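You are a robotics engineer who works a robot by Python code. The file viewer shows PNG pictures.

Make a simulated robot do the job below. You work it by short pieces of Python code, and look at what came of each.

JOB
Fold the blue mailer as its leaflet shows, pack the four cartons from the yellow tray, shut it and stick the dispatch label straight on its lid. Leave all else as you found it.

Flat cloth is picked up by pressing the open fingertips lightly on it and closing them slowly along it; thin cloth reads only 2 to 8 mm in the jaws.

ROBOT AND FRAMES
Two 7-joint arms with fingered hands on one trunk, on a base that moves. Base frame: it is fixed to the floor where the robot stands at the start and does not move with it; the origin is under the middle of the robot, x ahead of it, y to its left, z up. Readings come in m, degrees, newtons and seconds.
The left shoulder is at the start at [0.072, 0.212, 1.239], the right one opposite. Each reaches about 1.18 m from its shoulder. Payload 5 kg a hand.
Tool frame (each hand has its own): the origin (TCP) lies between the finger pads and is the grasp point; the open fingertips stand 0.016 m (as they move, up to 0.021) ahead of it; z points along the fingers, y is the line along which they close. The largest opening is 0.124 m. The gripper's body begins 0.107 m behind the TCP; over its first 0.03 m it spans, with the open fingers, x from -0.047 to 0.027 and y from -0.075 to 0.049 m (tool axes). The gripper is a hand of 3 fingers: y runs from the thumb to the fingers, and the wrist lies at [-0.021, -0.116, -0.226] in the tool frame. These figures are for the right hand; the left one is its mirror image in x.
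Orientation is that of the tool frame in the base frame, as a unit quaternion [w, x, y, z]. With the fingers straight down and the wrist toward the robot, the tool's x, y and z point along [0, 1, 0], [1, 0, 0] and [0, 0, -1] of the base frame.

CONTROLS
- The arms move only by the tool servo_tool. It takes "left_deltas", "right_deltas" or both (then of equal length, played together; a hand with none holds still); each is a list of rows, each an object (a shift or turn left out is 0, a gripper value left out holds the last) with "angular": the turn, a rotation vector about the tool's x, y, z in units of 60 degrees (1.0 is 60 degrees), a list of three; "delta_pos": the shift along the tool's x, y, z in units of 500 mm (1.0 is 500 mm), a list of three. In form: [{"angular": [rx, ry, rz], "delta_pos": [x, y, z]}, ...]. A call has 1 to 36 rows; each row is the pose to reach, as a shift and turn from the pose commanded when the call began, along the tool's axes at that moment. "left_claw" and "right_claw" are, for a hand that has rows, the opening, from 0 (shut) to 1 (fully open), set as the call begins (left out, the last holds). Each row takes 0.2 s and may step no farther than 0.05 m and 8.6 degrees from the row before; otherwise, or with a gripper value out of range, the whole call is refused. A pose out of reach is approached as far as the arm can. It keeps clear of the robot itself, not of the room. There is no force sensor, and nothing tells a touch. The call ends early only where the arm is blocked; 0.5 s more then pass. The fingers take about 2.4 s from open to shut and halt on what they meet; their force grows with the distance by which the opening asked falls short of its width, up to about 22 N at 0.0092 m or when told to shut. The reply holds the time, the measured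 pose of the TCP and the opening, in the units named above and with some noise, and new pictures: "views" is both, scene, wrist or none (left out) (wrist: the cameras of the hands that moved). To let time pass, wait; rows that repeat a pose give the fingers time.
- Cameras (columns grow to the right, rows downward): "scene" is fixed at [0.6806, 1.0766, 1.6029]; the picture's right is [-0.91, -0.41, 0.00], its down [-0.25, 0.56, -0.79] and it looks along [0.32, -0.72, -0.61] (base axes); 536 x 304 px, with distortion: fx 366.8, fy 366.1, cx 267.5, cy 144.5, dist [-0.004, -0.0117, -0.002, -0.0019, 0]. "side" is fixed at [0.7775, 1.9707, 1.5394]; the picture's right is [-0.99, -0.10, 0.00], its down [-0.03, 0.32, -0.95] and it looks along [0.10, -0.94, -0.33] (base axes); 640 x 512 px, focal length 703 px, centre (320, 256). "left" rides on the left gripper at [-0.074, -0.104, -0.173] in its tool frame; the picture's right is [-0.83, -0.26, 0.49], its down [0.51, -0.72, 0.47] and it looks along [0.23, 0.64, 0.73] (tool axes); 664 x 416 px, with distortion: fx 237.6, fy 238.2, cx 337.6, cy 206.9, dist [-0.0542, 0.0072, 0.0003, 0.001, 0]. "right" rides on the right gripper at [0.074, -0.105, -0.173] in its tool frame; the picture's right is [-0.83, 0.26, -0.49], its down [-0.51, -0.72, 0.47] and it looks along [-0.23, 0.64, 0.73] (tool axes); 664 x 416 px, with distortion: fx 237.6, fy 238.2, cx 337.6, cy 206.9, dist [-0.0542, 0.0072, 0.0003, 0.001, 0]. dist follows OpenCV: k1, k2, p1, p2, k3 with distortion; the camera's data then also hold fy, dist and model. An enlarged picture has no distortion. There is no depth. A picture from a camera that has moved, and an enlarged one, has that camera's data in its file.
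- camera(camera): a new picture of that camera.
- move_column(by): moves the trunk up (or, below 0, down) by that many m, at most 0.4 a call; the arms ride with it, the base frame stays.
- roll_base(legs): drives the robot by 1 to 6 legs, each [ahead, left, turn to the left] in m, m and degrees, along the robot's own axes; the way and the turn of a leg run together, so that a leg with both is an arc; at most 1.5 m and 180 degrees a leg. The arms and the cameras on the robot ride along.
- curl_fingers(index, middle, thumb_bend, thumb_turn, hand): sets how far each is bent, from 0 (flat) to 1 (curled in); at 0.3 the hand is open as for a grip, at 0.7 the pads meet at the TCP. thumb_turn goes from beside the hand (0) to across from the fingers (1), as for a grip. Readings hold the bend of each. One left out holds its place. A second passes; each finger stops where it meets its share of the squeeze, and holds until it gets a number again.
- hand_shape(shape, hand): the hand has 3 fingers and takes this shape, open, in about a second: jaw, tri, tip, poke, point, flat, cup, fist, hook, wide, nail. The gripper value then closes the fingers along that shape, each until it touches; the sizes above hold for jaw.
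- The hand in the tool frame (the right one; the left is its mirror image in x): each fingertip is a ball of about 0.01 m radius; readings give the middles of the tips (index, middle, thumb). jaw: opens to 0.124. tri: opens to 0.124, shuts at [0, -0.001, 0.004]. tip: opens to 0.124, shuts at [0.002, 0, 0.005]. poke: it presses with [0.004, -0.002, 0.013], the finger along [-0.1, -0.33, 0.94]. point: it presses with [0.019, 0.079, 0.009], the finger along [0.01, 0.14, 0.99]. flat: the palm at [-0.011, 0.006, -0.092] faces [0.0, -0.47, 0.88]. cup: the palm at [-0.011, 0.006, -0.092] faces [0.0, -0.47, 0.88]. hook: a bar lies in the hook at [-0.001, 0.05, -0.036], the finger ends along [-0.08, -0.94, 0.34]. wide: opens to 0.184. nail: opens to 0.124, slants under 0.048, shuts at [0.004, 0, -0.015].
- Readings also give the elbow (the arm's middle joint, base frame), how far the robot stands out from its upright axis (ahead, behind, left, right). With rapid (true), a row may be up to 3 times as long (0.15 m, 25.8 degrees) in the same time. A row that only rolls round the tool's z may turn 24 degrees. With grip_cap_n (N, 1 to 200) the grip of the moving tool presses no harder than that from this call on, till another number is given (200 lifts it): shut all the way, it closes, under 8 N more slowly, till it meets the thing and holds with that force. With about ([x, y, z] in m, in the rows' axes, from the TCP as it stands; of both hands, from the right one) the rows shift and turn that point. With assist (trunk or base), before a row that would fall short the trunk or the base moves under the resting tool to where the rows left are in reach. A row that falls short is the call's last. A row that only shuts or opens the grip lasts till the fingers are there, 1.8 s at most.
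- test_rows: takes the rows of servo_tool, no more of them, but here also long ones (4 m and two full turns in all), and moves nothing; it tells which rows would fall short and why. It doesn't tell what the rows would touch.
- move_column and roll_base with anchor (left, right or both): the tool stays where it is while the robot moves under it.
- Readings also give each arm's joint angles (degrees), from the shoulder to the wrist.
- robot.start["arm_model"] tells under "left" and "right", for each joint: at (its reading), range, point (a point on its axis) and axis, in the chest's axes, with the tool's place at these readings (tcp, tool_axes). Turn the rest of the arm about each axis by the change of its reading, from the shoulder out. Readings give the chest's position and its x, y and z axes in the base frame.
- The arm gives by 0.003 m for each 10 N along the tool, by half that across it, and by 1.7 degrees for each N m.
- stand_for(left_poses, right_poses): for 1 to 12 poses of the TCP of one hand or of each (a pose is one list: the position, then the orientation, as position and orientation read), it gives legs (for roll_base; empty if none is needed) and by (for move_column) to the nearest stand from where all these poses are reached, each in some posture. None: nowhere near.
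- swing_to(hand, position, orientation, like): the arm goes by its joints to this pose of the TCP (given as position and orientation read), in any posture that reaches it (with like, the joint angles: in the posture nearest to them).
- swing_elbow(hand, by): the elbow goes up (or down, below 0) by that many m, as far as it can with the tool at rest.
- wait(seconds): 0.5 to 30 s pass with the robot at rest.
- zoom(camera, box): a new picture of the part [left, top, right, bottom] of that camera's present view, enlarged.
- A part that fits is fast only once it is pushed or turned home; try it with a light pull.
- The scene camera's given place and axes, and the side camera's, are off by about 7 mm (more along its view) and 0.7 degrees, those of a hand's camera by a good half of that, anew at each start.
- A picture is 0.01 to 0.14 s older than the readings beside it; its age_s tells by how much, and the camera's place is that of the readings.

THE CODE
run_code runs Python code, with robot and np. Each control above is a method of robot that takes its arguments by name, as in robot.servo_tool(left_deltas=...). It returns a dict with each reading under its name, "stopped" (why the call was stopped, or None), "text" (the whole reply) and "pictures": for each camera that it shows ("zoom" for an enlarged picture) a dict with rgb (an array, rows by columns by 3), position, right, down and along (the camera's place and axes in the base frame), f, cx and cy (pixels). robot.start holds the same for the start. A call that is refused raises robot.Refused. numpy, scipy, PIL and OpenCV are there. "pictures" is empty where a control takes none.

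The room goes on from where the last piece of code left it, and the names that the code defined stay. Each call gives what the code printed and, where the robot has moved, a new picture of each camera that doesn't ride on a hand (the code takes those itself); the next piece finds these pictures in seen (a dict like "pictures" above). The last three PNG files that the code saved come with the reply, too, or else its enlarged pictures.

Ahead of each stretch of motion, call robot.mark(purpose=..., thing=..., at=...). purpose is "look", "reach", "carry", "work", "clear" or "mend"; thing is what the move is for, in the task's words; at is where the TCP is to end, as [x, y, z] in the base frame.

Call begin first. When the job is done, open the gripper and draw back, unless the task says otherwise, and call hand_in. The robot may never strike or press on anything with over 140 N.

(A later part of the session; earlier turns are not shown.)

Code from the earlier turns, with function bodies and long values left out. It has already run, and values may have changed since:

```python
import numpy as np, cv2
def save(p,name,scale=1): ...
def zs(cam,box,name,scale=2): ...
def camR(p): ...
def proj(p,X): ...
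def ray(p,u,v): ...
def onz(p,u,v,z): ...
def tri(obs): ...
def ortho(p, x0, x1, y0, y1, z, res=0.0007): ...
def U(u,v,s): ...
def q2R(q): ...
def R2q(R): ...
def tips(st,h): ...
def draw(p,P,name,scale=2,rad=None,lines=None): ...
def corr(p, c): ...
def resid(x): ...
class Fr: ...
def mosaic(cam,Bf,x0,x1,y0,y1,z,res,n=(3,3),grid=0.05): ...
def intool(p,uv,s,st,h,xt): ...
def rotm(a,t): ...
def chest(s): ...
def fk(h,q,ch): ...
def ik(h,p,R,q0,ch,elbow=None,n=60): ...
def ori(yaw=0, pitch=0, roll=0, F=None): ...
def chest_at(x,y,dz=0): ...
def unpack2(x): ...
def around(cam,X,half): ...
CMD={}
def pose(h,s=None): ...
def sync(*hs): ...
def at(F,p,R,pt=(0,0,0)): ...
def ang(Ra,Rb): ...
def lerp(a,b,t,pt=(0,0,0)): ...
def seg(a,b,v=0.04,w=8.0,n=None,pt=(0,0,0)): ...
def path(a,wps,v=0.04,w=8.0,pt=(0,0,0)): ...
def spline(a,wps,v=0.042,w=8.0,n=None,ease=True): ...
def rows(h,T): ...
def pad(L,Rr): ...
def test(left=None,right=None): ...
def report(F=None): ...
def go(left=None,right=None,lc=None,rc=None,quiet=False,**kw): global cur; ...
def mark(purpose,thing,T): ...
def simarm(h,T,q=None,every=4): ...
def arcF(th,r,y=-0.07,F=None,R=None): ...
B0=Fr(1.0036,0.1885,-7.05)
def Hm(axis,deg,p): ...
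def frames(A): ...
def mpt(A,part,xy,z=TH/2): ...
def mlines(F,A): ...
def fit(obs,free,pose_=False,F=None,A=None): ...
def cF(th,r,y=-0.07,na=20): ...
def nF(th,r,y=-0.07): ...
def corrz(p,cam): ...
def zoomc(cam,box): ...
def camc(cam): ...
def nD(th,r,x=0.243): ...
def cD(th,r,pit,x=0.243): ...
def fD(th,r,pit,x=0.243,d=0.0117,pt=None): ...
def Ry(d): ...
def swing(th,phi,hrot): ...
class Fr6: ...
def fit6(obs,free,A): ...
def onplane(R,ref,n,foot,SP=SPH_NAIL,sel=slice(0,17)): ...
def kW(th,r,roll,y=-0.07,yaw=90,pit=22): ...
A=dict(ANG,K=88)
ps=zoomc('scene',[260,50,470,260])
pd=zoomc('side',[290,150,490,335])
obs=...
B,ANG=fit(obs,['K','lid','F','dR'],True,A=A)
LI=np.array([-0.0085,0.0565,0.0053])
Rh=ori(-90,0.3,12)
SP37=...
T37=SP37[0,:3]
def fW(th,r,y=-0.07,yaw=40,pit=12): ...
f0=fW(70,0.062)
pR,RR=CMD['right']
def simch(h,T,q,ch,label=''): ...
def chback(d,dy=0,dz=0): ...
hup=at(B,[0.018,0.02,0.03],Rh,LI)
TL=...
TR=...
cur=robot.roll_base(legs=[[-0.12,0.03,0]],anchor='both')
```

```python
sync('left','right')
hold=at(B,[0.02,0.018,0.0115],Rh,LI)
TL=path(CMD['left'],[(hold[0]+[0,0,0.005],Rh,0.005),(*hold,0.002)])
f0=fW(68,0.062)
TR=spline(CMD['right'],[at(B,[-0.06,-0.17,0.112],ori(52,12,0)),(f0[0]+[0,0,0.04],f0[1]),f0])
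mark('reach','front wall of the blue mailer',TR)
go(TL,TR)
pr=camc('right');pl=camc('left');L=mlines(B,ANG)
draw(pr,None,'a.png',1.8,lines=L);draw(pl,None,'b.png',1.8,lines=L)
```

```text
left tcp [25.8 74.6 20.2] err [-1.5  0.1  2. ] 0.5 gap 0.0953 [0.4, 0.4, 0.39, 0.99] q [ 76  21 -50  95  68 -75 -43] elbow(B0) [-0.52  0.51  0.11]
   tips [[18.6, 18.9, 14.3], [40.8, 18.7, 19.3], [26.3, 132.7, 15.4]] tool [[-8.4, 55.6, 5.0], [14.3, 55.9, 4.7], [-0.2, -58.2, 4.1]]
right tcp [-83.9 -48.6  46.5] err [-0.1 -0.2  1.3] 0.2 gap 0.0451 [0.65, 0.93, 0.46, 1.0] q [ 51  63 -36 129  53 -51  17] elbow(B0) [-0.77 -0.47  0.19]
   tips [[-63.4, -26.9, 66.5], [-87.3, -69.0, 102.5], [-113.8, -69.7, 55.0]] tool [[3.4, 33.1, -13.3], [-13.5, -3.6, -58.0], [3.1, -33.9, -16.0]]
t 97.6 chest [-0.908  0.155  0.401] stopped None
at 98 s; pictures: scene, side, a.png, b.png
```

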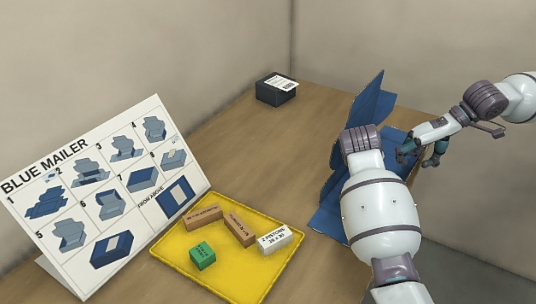

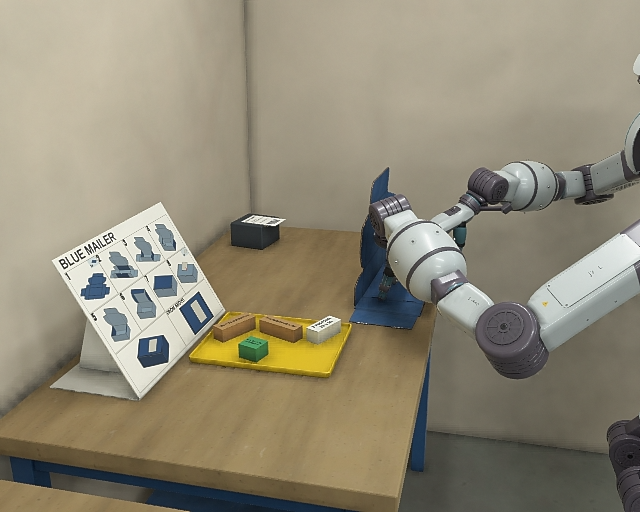

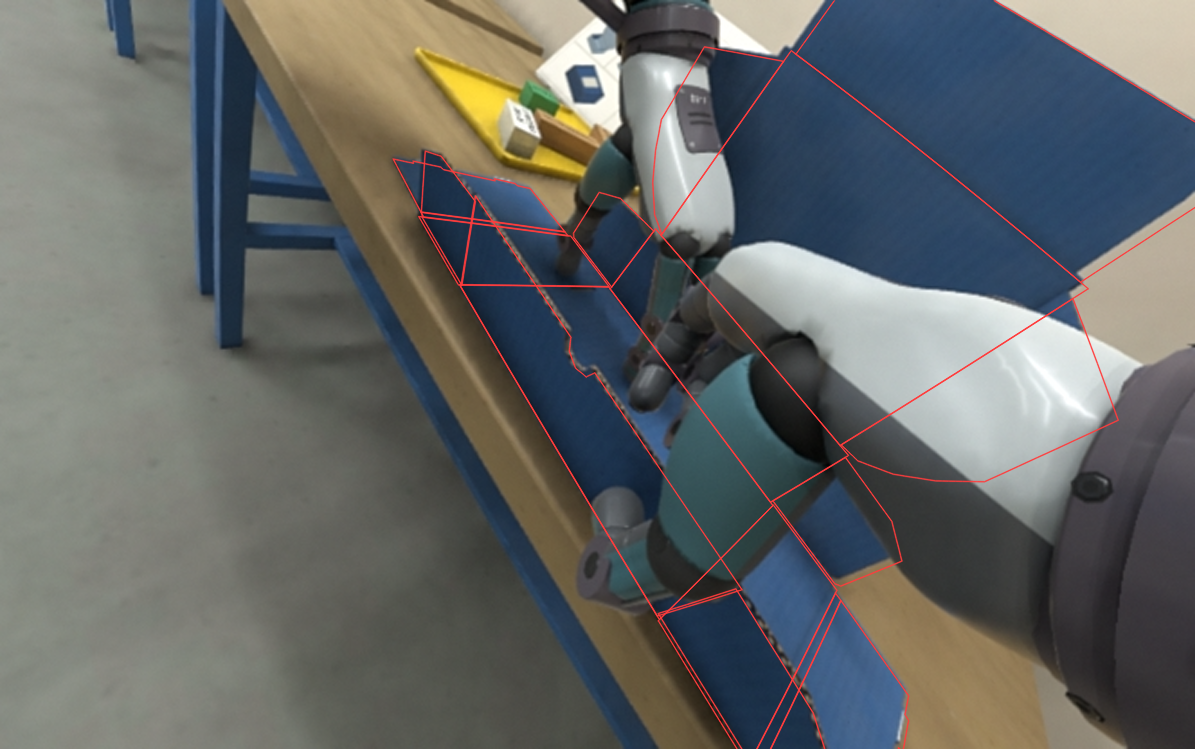

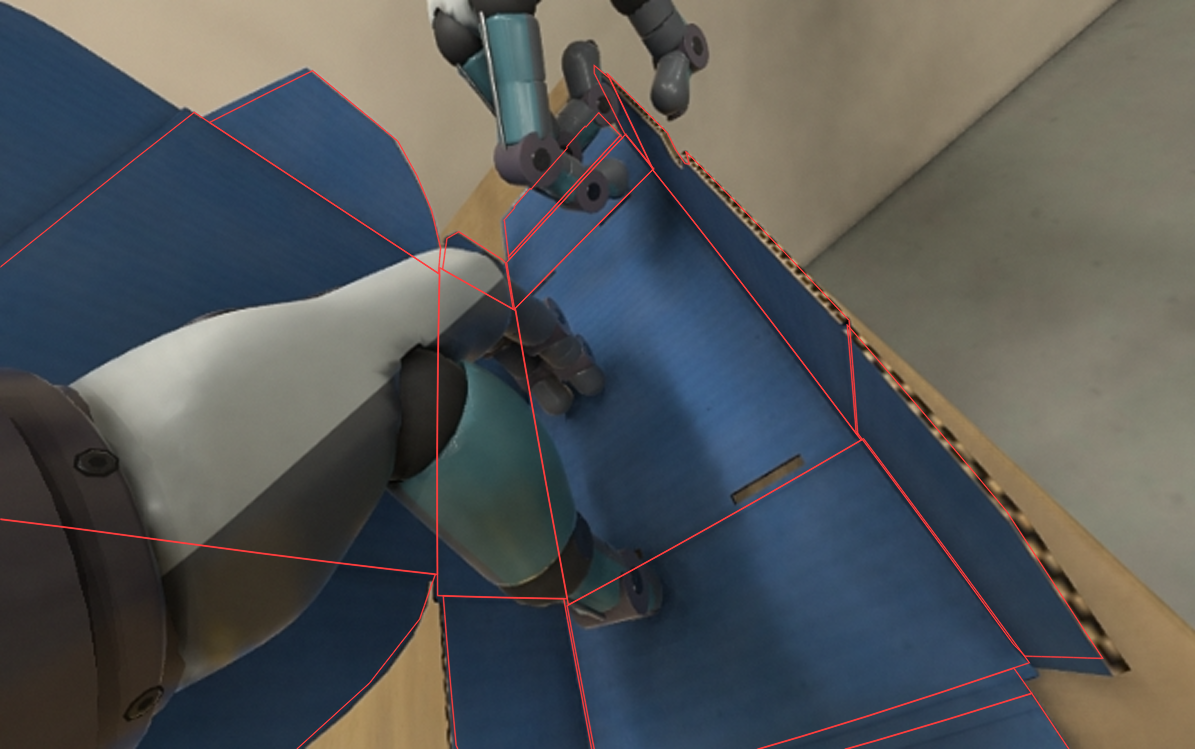

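```python
TR=[fW(t,r,y=y,yaw=yw) for t,r,y,yw in [(76,0.060,-0.08,37),(90,0.058,-0.086,34),(106,0.056,-0.088,32),(121,0.056,-0.088,32),(134,0.057,-0.088,32),(142,0.058,-0.088,32),(142,0.058,-0.088,32),(142,0.058,-0.088,32),(122,0.057,-0.088,32),(100,0.058,-0.088,32),(78,0.064,-0.088,32)]]
hold=(CMD['left'][0]+[0,0,-0.001],CMD['left'][1])
mark('mend','front wall of the blue mailer',TR[5:6])
go([hold],TR)
A=dict(ANG,F=90)
pr=camc('right');pl=camc('left');L=mlines(B,A)
draw(pr,None,'a.png',1.8,lines=L);draw(pl,None,'b.png',1.8,lines=L)
```

```text
left tcp [25.2 76.4 19.3] err [-2.1  1.9  2.1] 0.6 gap 0.0939 [0.4, 0.4, 0.39, 0.99] q [ 76  21 -50  95  68 -74 -44] elbow(B0) [-0.52  0.51  0.11]
   tips [[18.2, 20.7, 13.5], [40.3, 20.5, 18.5], [25.7, 134.6, 14.4]] tool [[-8.4, 55.6, 5.0], [14.3, 55.9, 4.7], [-0.2, -58.2, 4.1]]
right tcp [-72.2 -68.4  54.7] err [-0.5  2.3  2.4] 0.5 gap 0.0457 [0.64, 0.93, 0.45, 1.0] q [ 50  64 -33 130  46 -54  26] elbow(B0) [-0.78 -0.48  0.19]
   tips [[-49.1, -49.8, 74.8], [-78.8, -88.2, 110.6], [-104.9, -85.2, 63.0]] tool [[3.4, 33.1, -13.3], [-13.5, -3.6, -58.0], [3.1, -33.9, -16.0]]
t 100.3 chest [-0.908  0.155  0.399] stopped None
at 100 s; pictures: scene, side, a.png, b.png
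```

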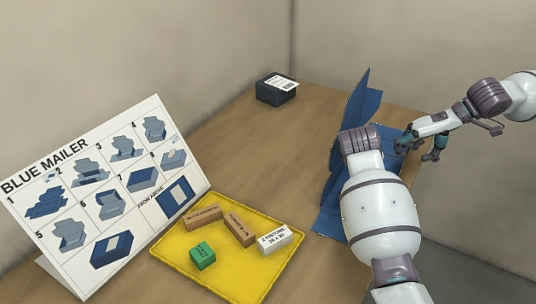

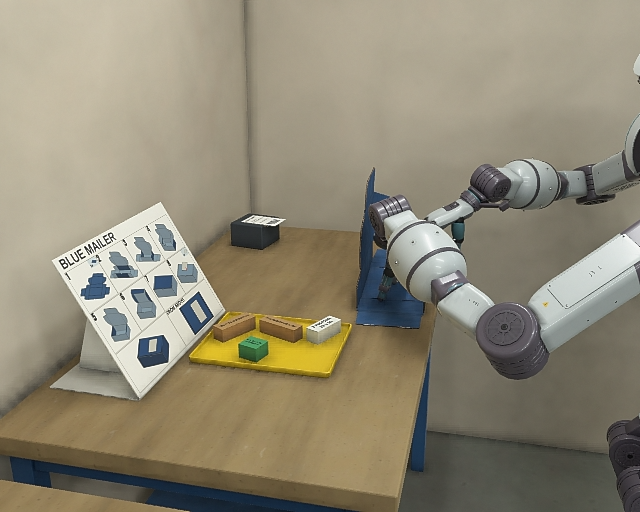

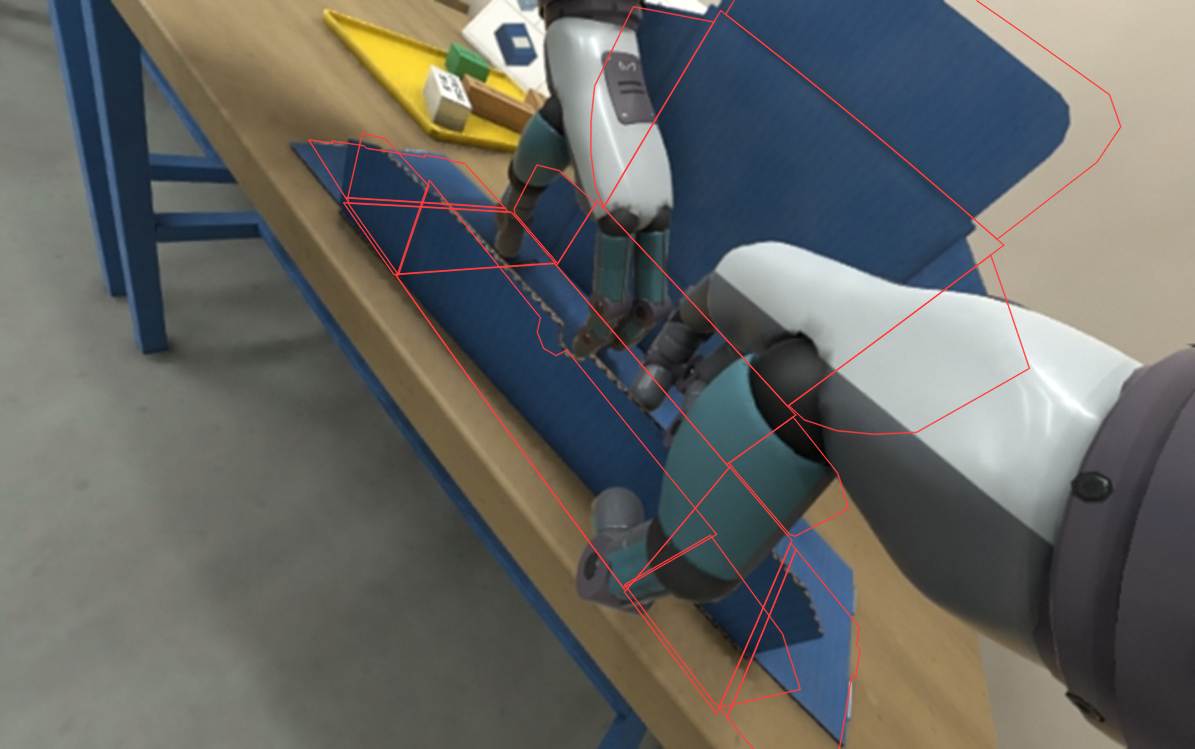

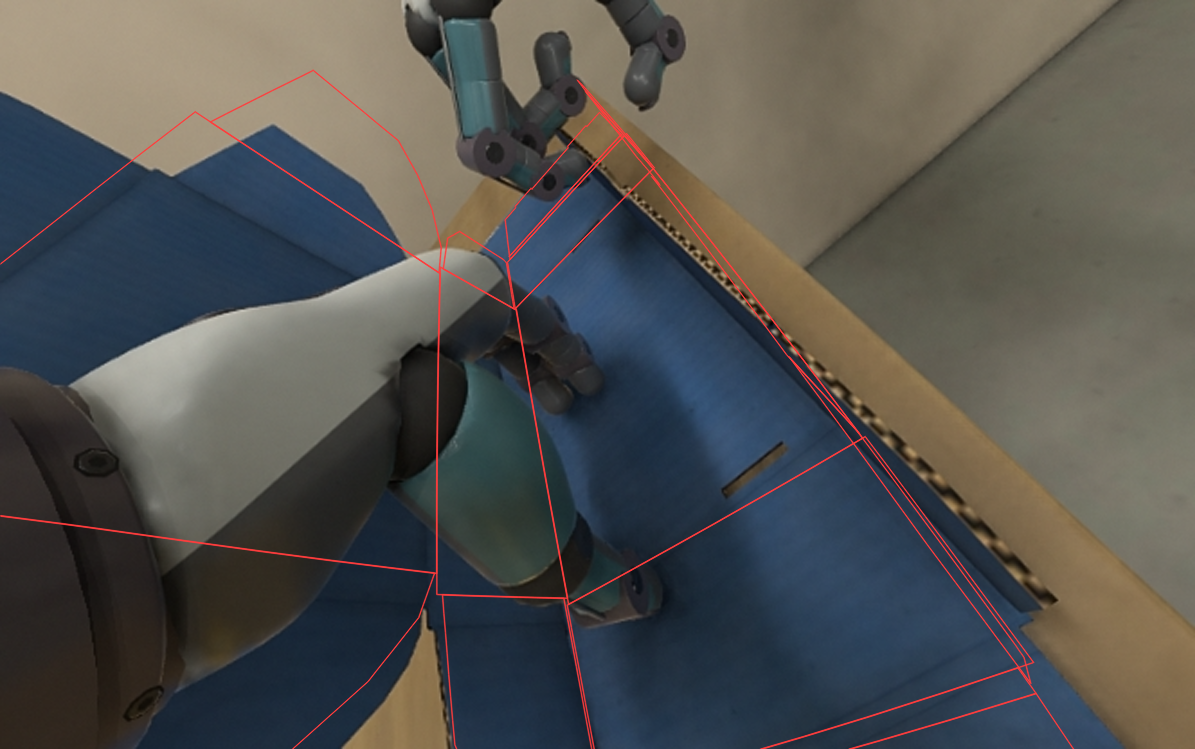

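```python
ps=zoomc('scene',[280,50,470,260]);pd=zoomc('side',[330,150,500,335])
obs=[(pl,(755,469),1.8,'base',(-42,114.5)),(pl,(586,236),1.8,'base',(-42,-114.5)),(pl,(1050,603),1.8,'eFL',(-134,193)),(pl,(1020,624),1.8,'base',(-80.5,195)),(pl,(273,125),1.8,'dR',(277,-173.5)),(pl,(153,169),1.8,'lid',(306,-109.5)),(pl,(426,608),1.8,'eKL',(146,168)) if False else (pr,(292,144),1.8,'bL',(-73.5,272)),(pr,(822,634),1.8,'eFR',(-134,-193)),(pr,(843,746),1.8,'bR',(-73.5,-272)),(pr,(975,229),1.8,'lid',(306,-109.5)),(pr,(348,139),1.8,'eFL',(-134,193))]
f,a=fit(obs,['F','K'],True,F=Fr(B.o[0],B.o[1],B.deg+5),A=A);L=mlines(f,a)
draw(pr,None,'a.png',1.8,lines=L);draw(pl,None,'b.png',1.8,lines=L);draw(pd,None,'c.png',1.6,lines=L)
```

```text
{'F': np.float64(84.0), 'K': np.float64(87.7)} pose(B0) [-244.5   -4.9    0. ] 3.4 res mm [-0.   1.7  1.4  2.   0.4  0.7  2.2 -0.8  3.   2.1  4.7  2.9 -0.5 -0.9
  1.1  2.4  1.1 -0.2  0.3  0.   1.8 -0.2]
at 100 s; pictures: a.png, b.png, c.png
```

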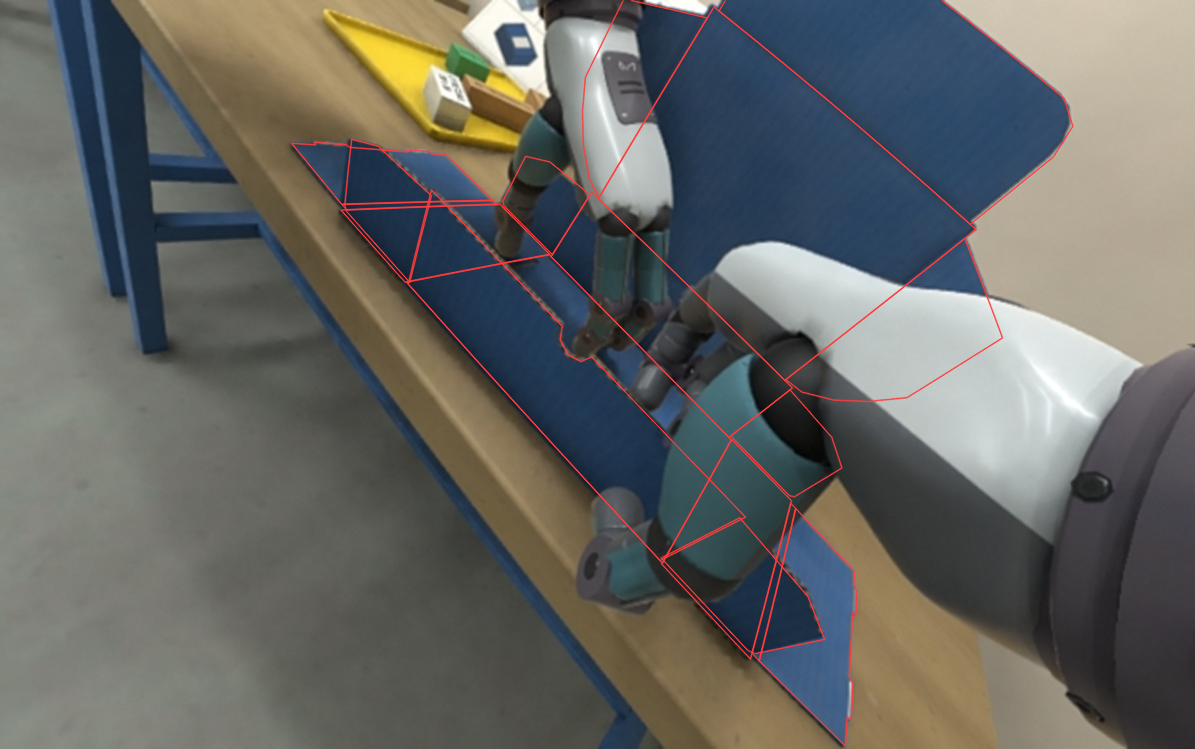

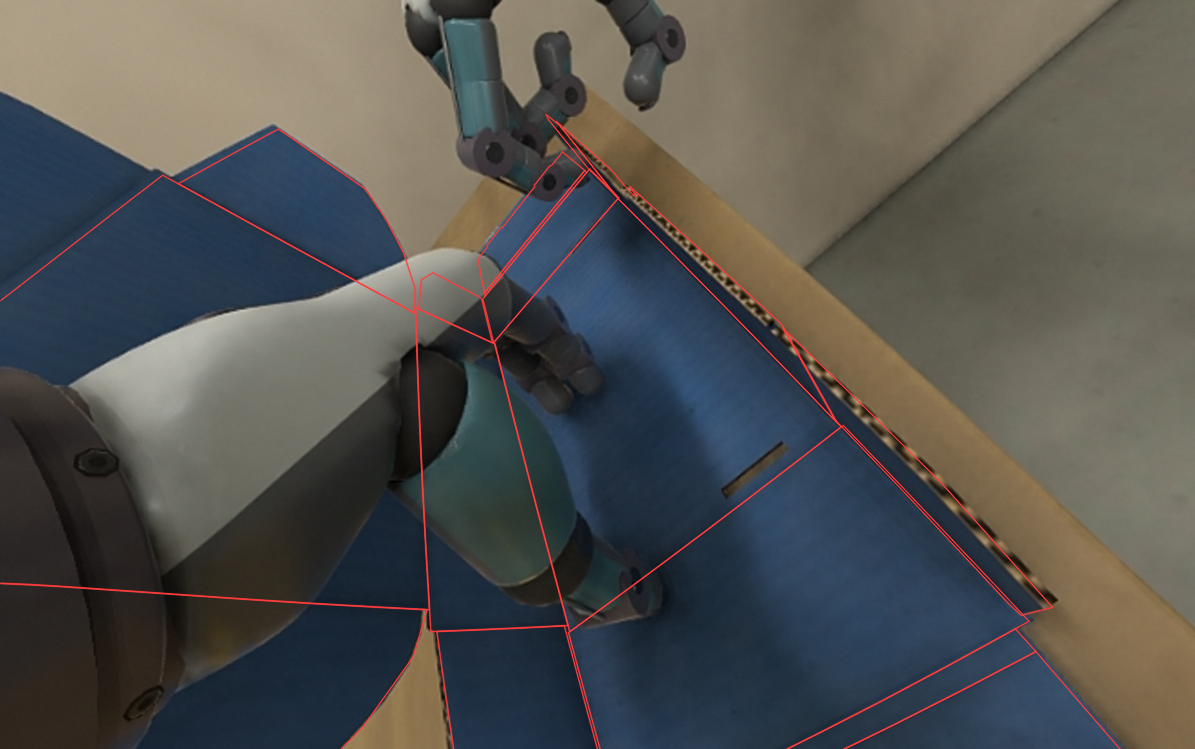

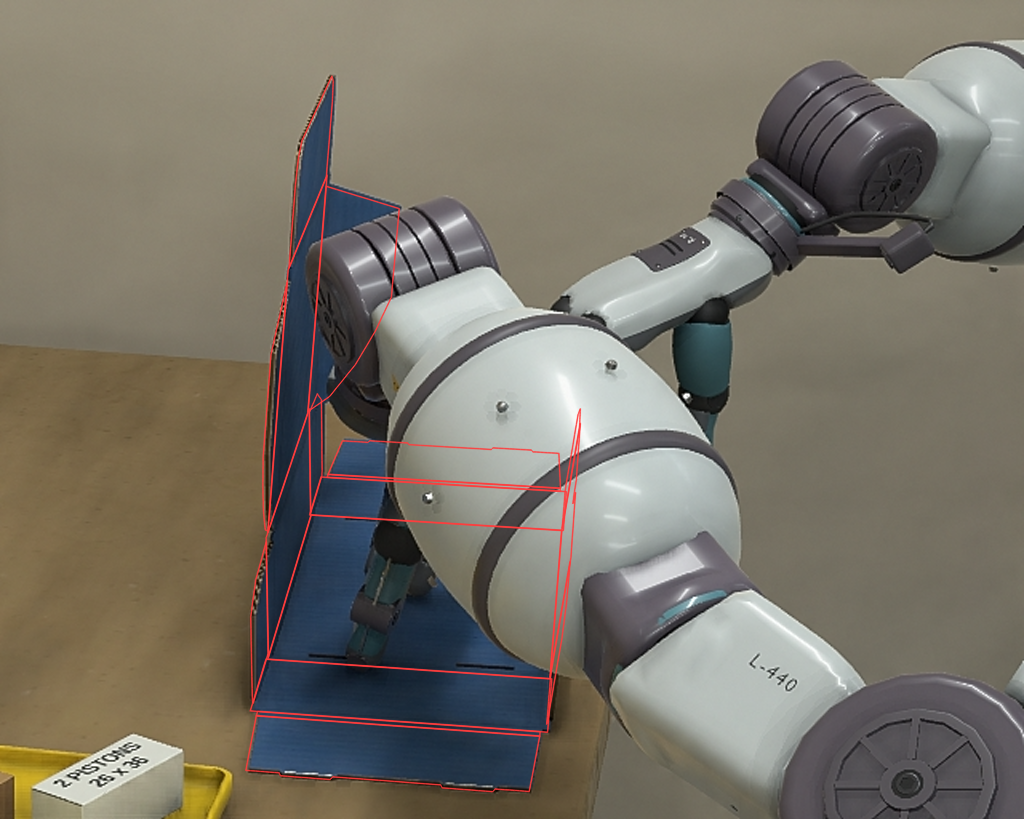

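```python
B=f;ANG=dict(a,K=88.3,F=84.5)
hold=(CMD['left'][0]+[0,0,-0.004],CMD['left'][1])
TR=[fW(t,r,y=-0.08,yaw=yw) for t,r,yw in [(72,0.062,28),(85,0.060,27),(100,0.058,26),(114,0.058,26),(123,0.058,26),(126,0.058,26),(126,0.058,26),(110,0.058,26),(92,0.060,26),(78,0.066,26)]]
go([hold],TR)
A=dict(ANG,F=90)
pr=camc('right');pl=camc('left');L=mlines(B,A)
draw(pr,None,'a.png',1.8,lines=L);draw(pl,None,'b.png',1.8,lines=L)
```

```text
left tcp [15.6 70.7 18.7] err [-2.2  0.9  5.5] 0.7 gap 0.0935 [0.4, 0.4, 0.39, 0.99] q [ 76  21 -50  95  68 -74 -43] elbow(B0) [-0.53  0.51  0.11]
   tips [[0.6, 15.9, 12.0], [23.8, 13.4, 17.9], [22.6, 127.0, 14.7]] tool [[-9.8, 56.0, 5.6], [14.3, 55.9, 4.7], [-0.4, -56.8, 3.1]]
right tcp [-71.1 -64.1  53. ] err [-0.6  2.1 -1.3] 0.4 gap 0.0457 [0.65, 0.93, 0.46, 1.0] q [ 53  61 -34 126  49 -54  22] elbow(B0) [-0.76 -0.47  0.18]
   tips [[-46.1, -48.1, 73.0], [-79.6, -82.9, 109.0], [-105.7, -77.0, 62.7]] tool [[3.4, 33.1, -13.3], [-13.5, -3.6, -58.0], [3.5, -33.9, -17.3]]
t 102.7 chest [-0.908  0.156  0.4  ] stopped None
at 103 s; pictures: scene, side, a.png, b.png
```

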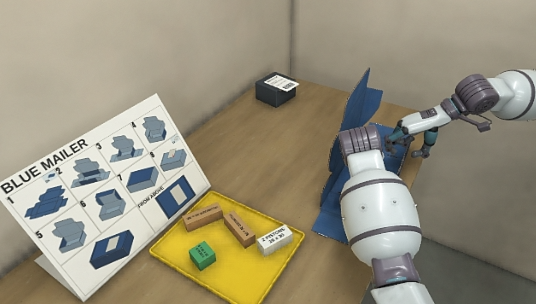

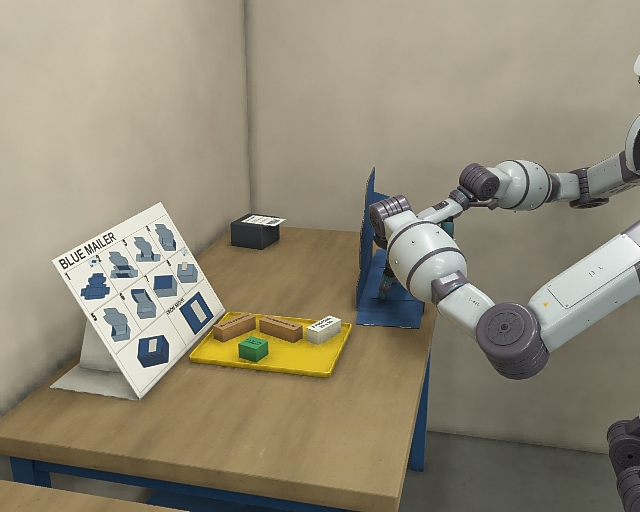

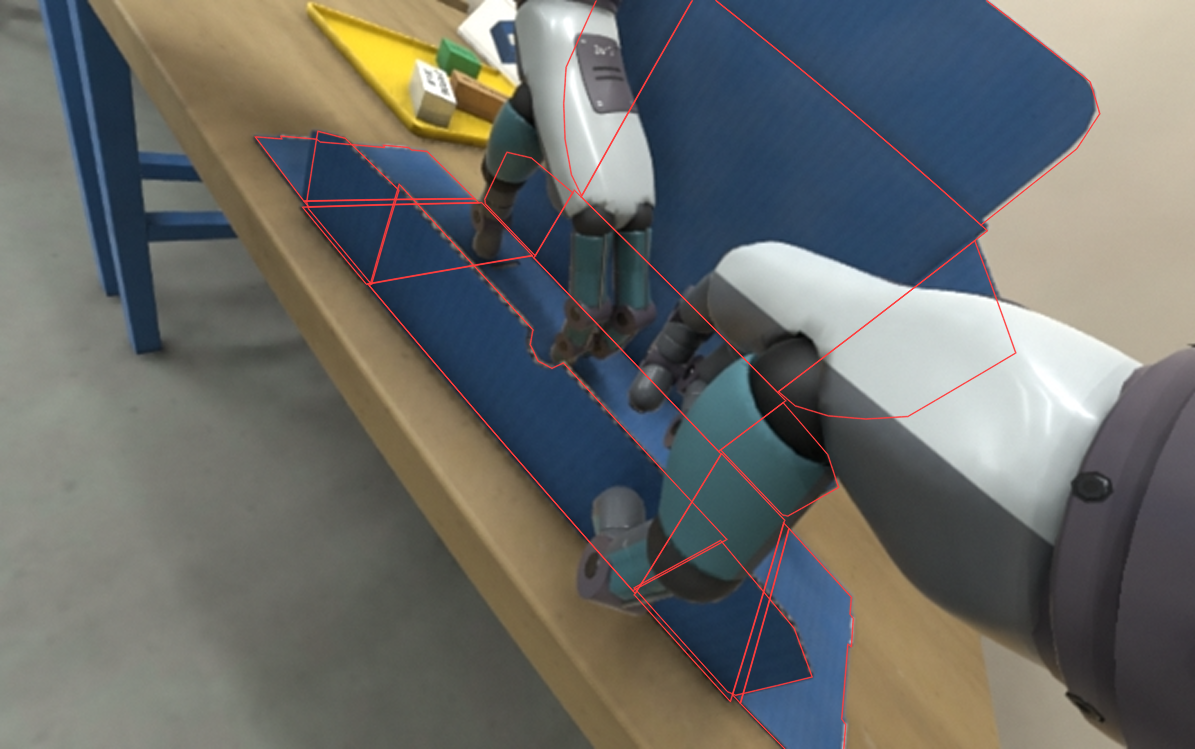

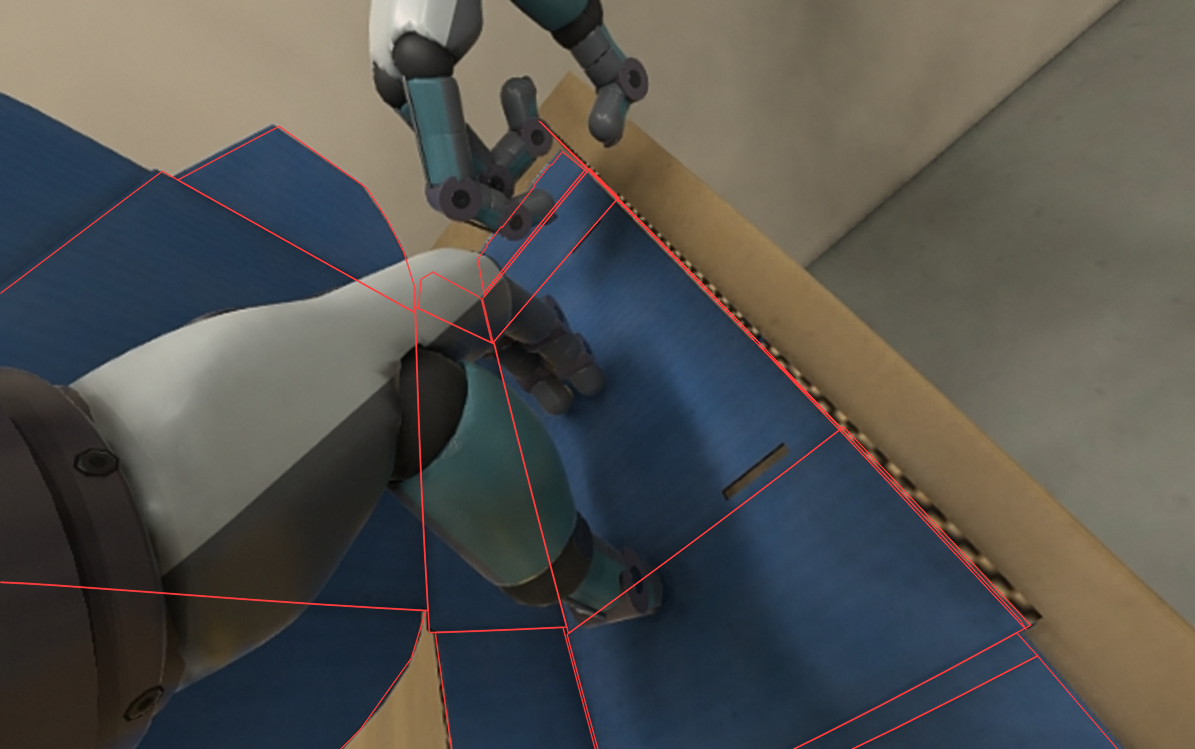

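```python
ANG['F']=89.3
Re=ori(0,0,57)
pR,RR=CMD['right']
eo=at(B,[0,-0.255,0.075],ori(5,0,45))
T1=spline(CMD['right'],[(pR+[0,0,0.045],RR),at(B,[-0.05,-0.17,0.125],ori(20,8,15)),eo])
e1=at(B,[0,-0.168,0.037],Re)
T2=spline(eo,[at(B,[0,-0.215,0.04],Re),e1],v=0.03)
T3=seg(e1,at(B,[0,-0.09,0.037],Re),v=0.02)
simarm('right',T1+T2+T3,every=2);test(None,T1+T2+T3)
```

```text
0 [ 55.  62. -33. 126.  52. -56.  21.] 0.0 elbow [-0.76 -0.47  0.19] fore [-0.57 -0.29  0.24]
2 [ 58.  65. -30. 123.  64. -57.  20.] 0.0 elbow [-0.76 -0.48  0.22] fore [-0.56 -0.32  0.27]
4 [ 56.  69. -27. 112.  83. -54.  12.] 0.0 elbow [-0.78 -0.5   0.25] fore [-0.54 -0.39  0.29]
6 [ 55.  68. -24. 101.  97. -54.   7.] 0.0 elbow [-0.78 -0.5   0.23] fore [-0.53 -0.43  0.27]
8 [ 54.  63. -23.  90. 106. -57.   4.] 0.0 elbow [-0.77 -0.48  0.2 ] fore [-0.5  -0.46  0.22]
10 [ 52.  61. -22.  87. 109. -56.   4.] 0.0 elbow [-0.76 -0.47  0.18] fore [-0.5  -0.46  0.19]
12 [ 47.  58. -21.  89. 113. -49.   5.] 0.0 elbow [-0.78 -0.46  0.15] fore [-0.51 -0.43  0.15]
14 [ 47.  57. -23.  92. 110. -46.  10.] 0.0 elbow [-0.78 -0.45  0.15] fore [-0.51 -0.41  0.14]
16 [ 48.  57. -25.  96. 106. -43.  15.] 0.0 elbow [-0.77 -0.45  0.14] fore [-0.51 -0.38  0.14]
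18 [ 49.  56. -28.  99. 101. -40.  20.] 0.0 elbow [-0.76 -0.44  0.14] fore [-0.51 -0.36  0.14]
every row is in reach
right fingertips at the last pose, as now bent (base frame): [[0.788, 0.113, 0.898], [0.748, 0.071, 0.908], [0.721, 0.115, 0.899]]
at 103 s; pictures: scene, side
```

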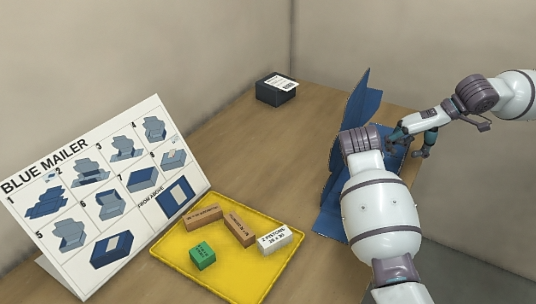

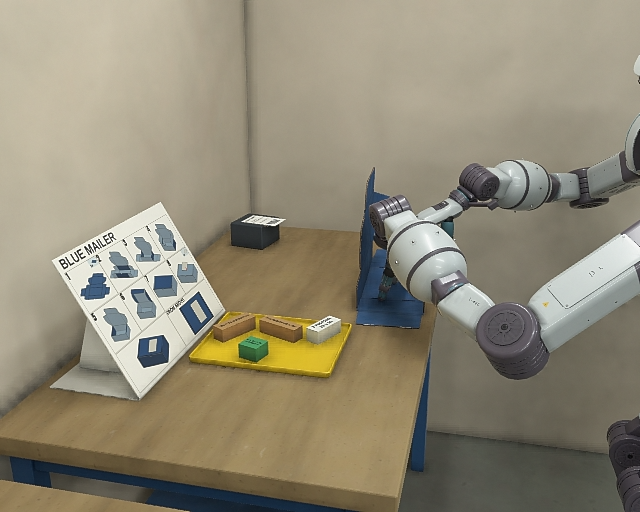

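```python
eo=at(B,[-0.005,-0.25,0.065],ori(3,0,48))
T1=spline(CMD['right'],[(pR+[0,0,0.04],RR),at(B,[-0.072,-0.17,0.10],ori(20,8,15)),at(B,[-0.04,-0.24,0.09],ori(10,3,35)),eo])
mark('reach','right ears of the blue mailer',T1)
go(None,T1,quiet=True)
cur=robot.hand_shape(shape='wide',hand='right'); report()
pr=camc('right');draw(pr,tips(cur,'right'),'a.png',1.8,lines=mlines(B,ANG))
pd=around('side',pose('right')[0]+[0,0,0.04],0.13);draw(pd,tips(cur,'right'),'b.png',1.6)
ps=around('scene',pose('right')[0]+[0,0,0.04],0.12);draw(ps,tips(cur,'right'),'c.png',2)
```

```text
left tcp [15.4 70.9 18.6] err [-2.5  1.2  5.4] 0.6 gap 0.0937 [0.4, 0.4, 0.4, 0.99] q [ 76  21 -50  95  68 -74 -43] elbow(B0) [-0.52  0.51  0.11]
   tips [[1.8, 16.3, 13.3], [23.5, 13.6, 17.8], [22.5, 127.2, 14.6]] tool [[-8.0, 55.8, 4.5], [14.3, 55.9, 4.7], [-0.4, -56.8, 3.1]]
right tcp [  -3.9 -248.9   68.4] err [1.1 1.1 3.4] 0.4 gap 0.1772 [0.17, 0.18, 0.0, 1.0] q [ 52  63 -23  88 111 -54   4] elbow(B0) [-0.77 -0.48  0.19]
   tips [[94.3, -251.7, 87.2], [96.1, -266.0, 67.5], [-103.5, -268.7, 78.4]] tool [[8.1, 98.0, -18.3], [-16.1, 98.9, -15.8], [-1.7, -100.5, -17.6]]
t 106.0 chest [-0.907  0.154  0.399] stopped None
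at 106 s; pictures: scene, side, a.png, b.png, c.png
```

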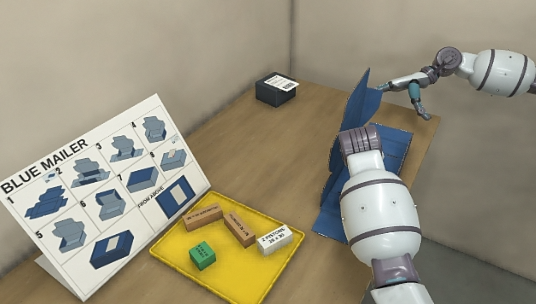

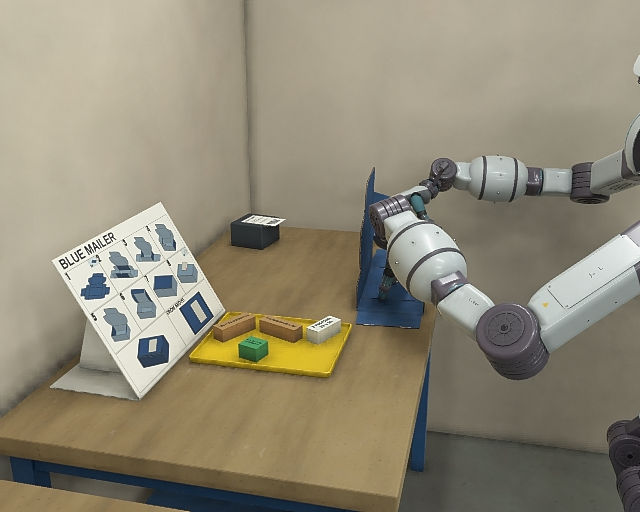

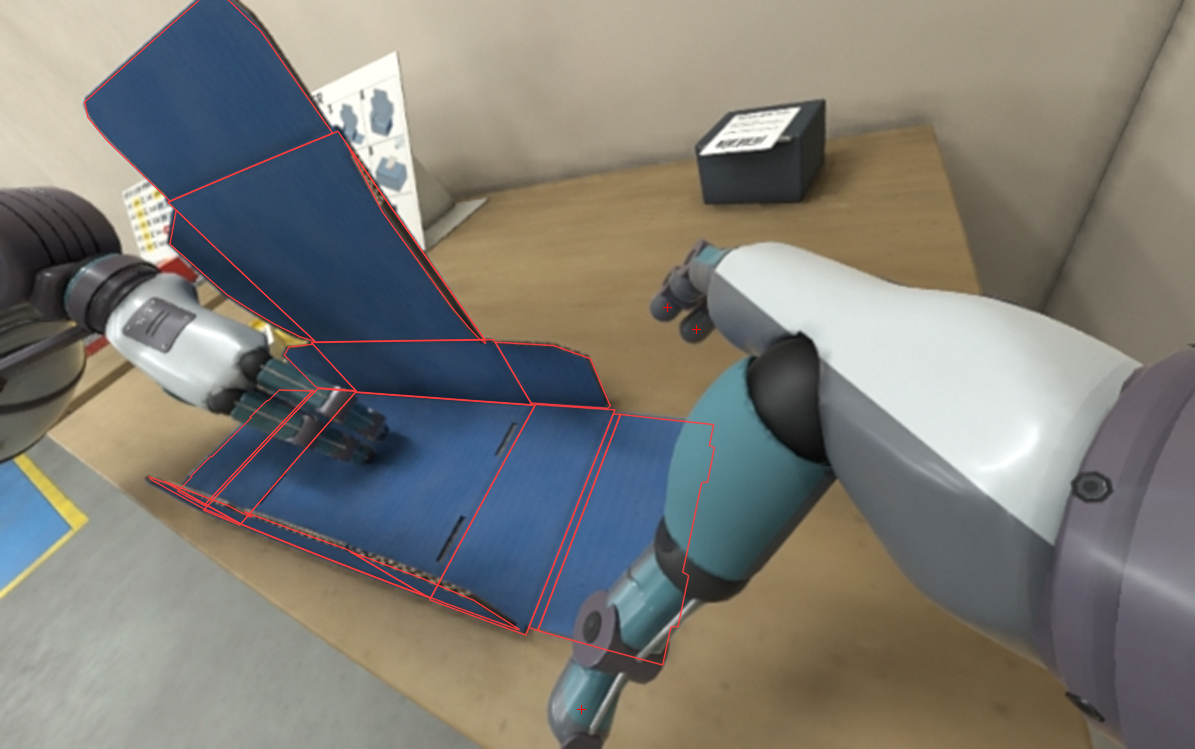

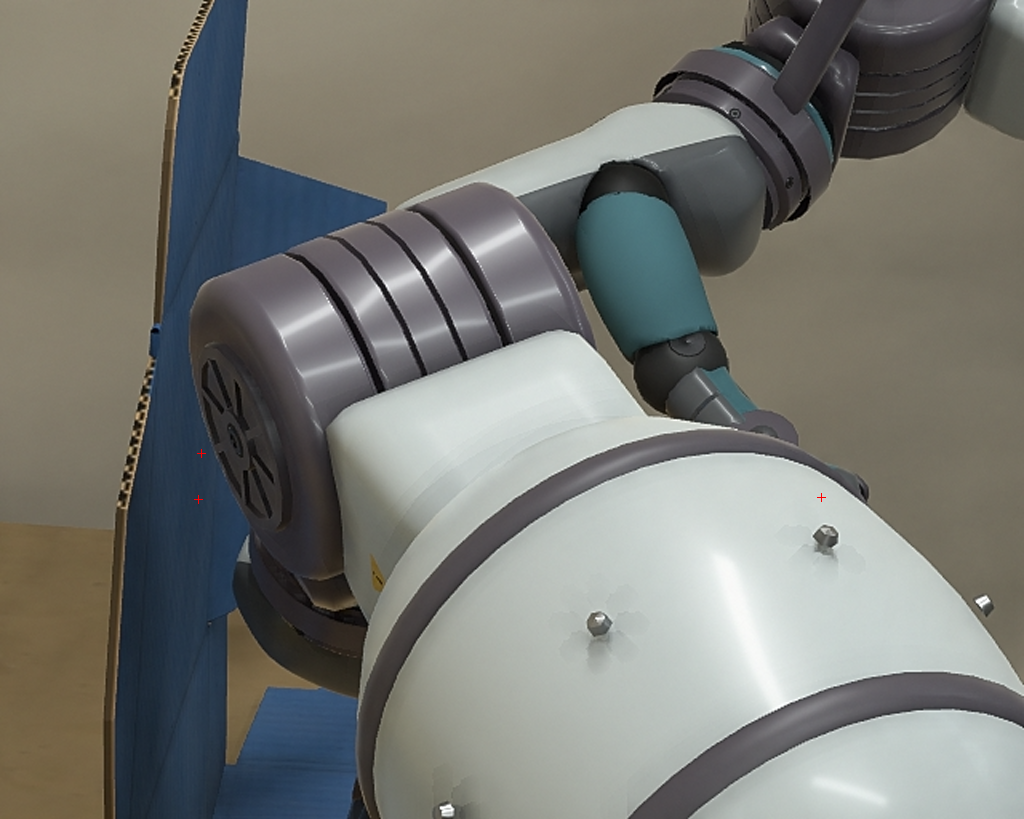

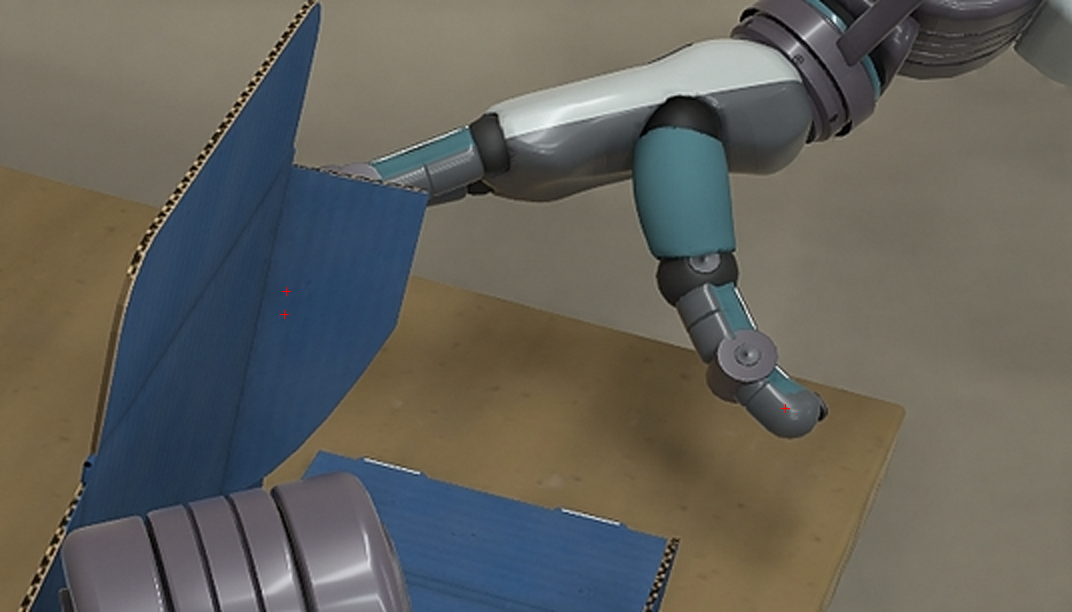

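```python
OFF=np.array([-0.001,-0.001,-0.002])
e1=at(B,OFF+[0.0,-0.173,0.039],Re)
T2=spline(CMD['right'],[at(B,OFF+[0,-0.21,0.042],Re),e1],v=0.028)
go(None,T2,quiet=True)
e2=at(B,OFF+[-0.001,-0.155,0.039],Re)
T3=[e1]+seg(e1,e2,n=6)+[e2]*2
mark('work','right ears of the blue mailer',T3)
go(None,T3,rc=0.31)
A=dict(ANG,eFR=60,eKR=65)
pr=camc('right');draw(pr,tips(cur,'right'),'a.png',1.8,lines=mlines(B,A))
pl=zoomc('left',[200,30,460,230]);draw(pl,tips(cur,'right'),'b.png',1.8,lines=mlines(B,A))
```

```text
left tcp [14.7 70.4 20.1] err [-3.1  0.6  6.9] 0.9 gap 0.0931 [0.4, 0.42, 0.39, 0.99] q [ 76  21 -50  94  68 -74 -44] elbow(B0) [-0.53  0.5   0.11]
   tips [[-0.4, 14.9, 14.8], [23.2, 14.6, 18.8], [24.1, 126.0, 14.9]] tool [[-8.9, 56.9, 4.7], [14.9, 54.2, 5.6], [1.1, -56.4, 4.4]]
right tcp [   0.5 -156.1   39. ] err [ 2.5 -0.1  2. ] 0.4 gap 0.0759 [0.54, 0.54, 0.4, 1.0] q [ 48  58 -25  94 110 -44  11] elbow(B0) [-0.77 -0.46  0.15]
   tips [[34.5, -146.9, 44.1], [35.3, -162.1, 23.3], [-37.2, -151.7, 34.4]] tool [[9.2, 34.0, 5.1], [-16.5, 34.7, 3.8], [-1.4, -37.8, 5.9]]
t 110.2 chest [-0.908  0.154  0.401] stopped None
at 111 s; pictures: scene, side, a.png, b.png
```

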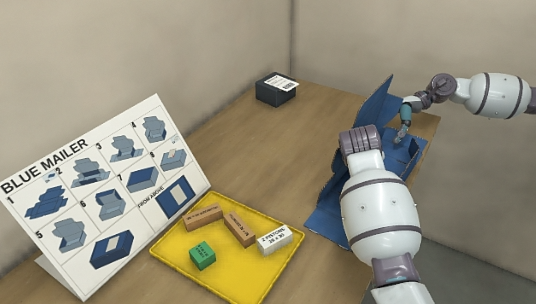

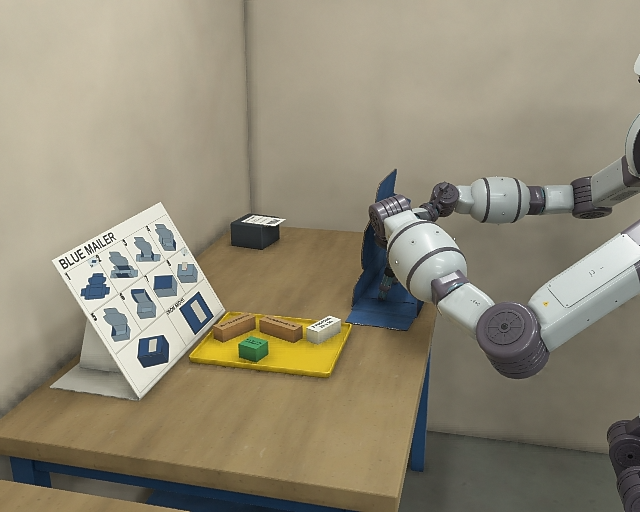

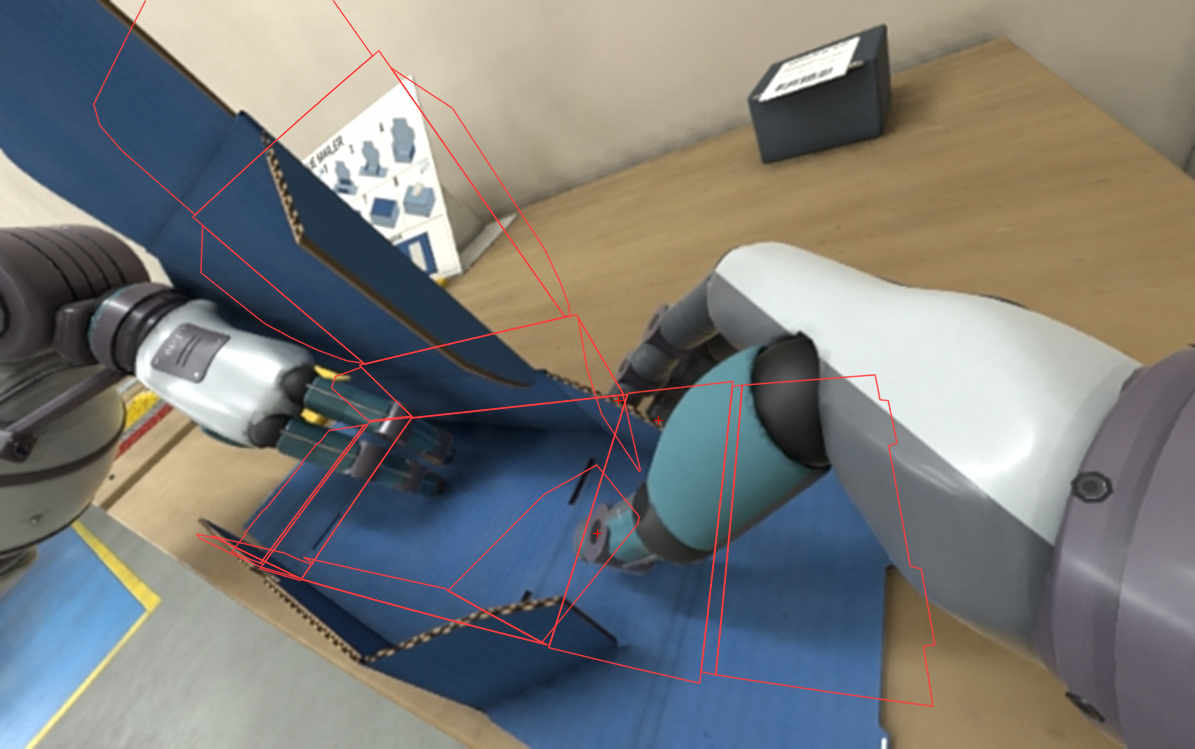

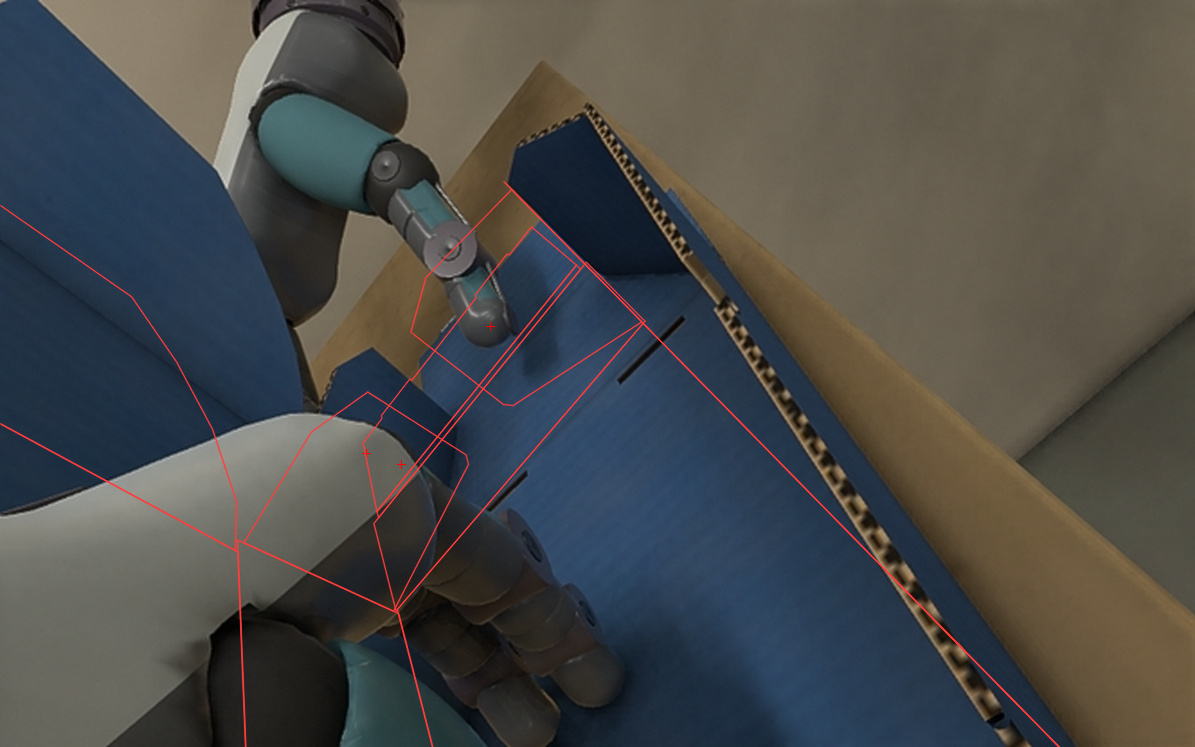

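```python
ps=zoomc('scene',[290,60,450,250]);draw(ps,None,'a.png',2.2)
pd=zoomc('side',[330,160,480,335]);draw(pd,None,'b.png',1.6)
pz=zoomc('right',[250,150,420,300]);draw(pz,tips(cur,'right'),'c.png',1.8)
```

```text
at 111 s; pictures: a.png, b.png, c.png
```

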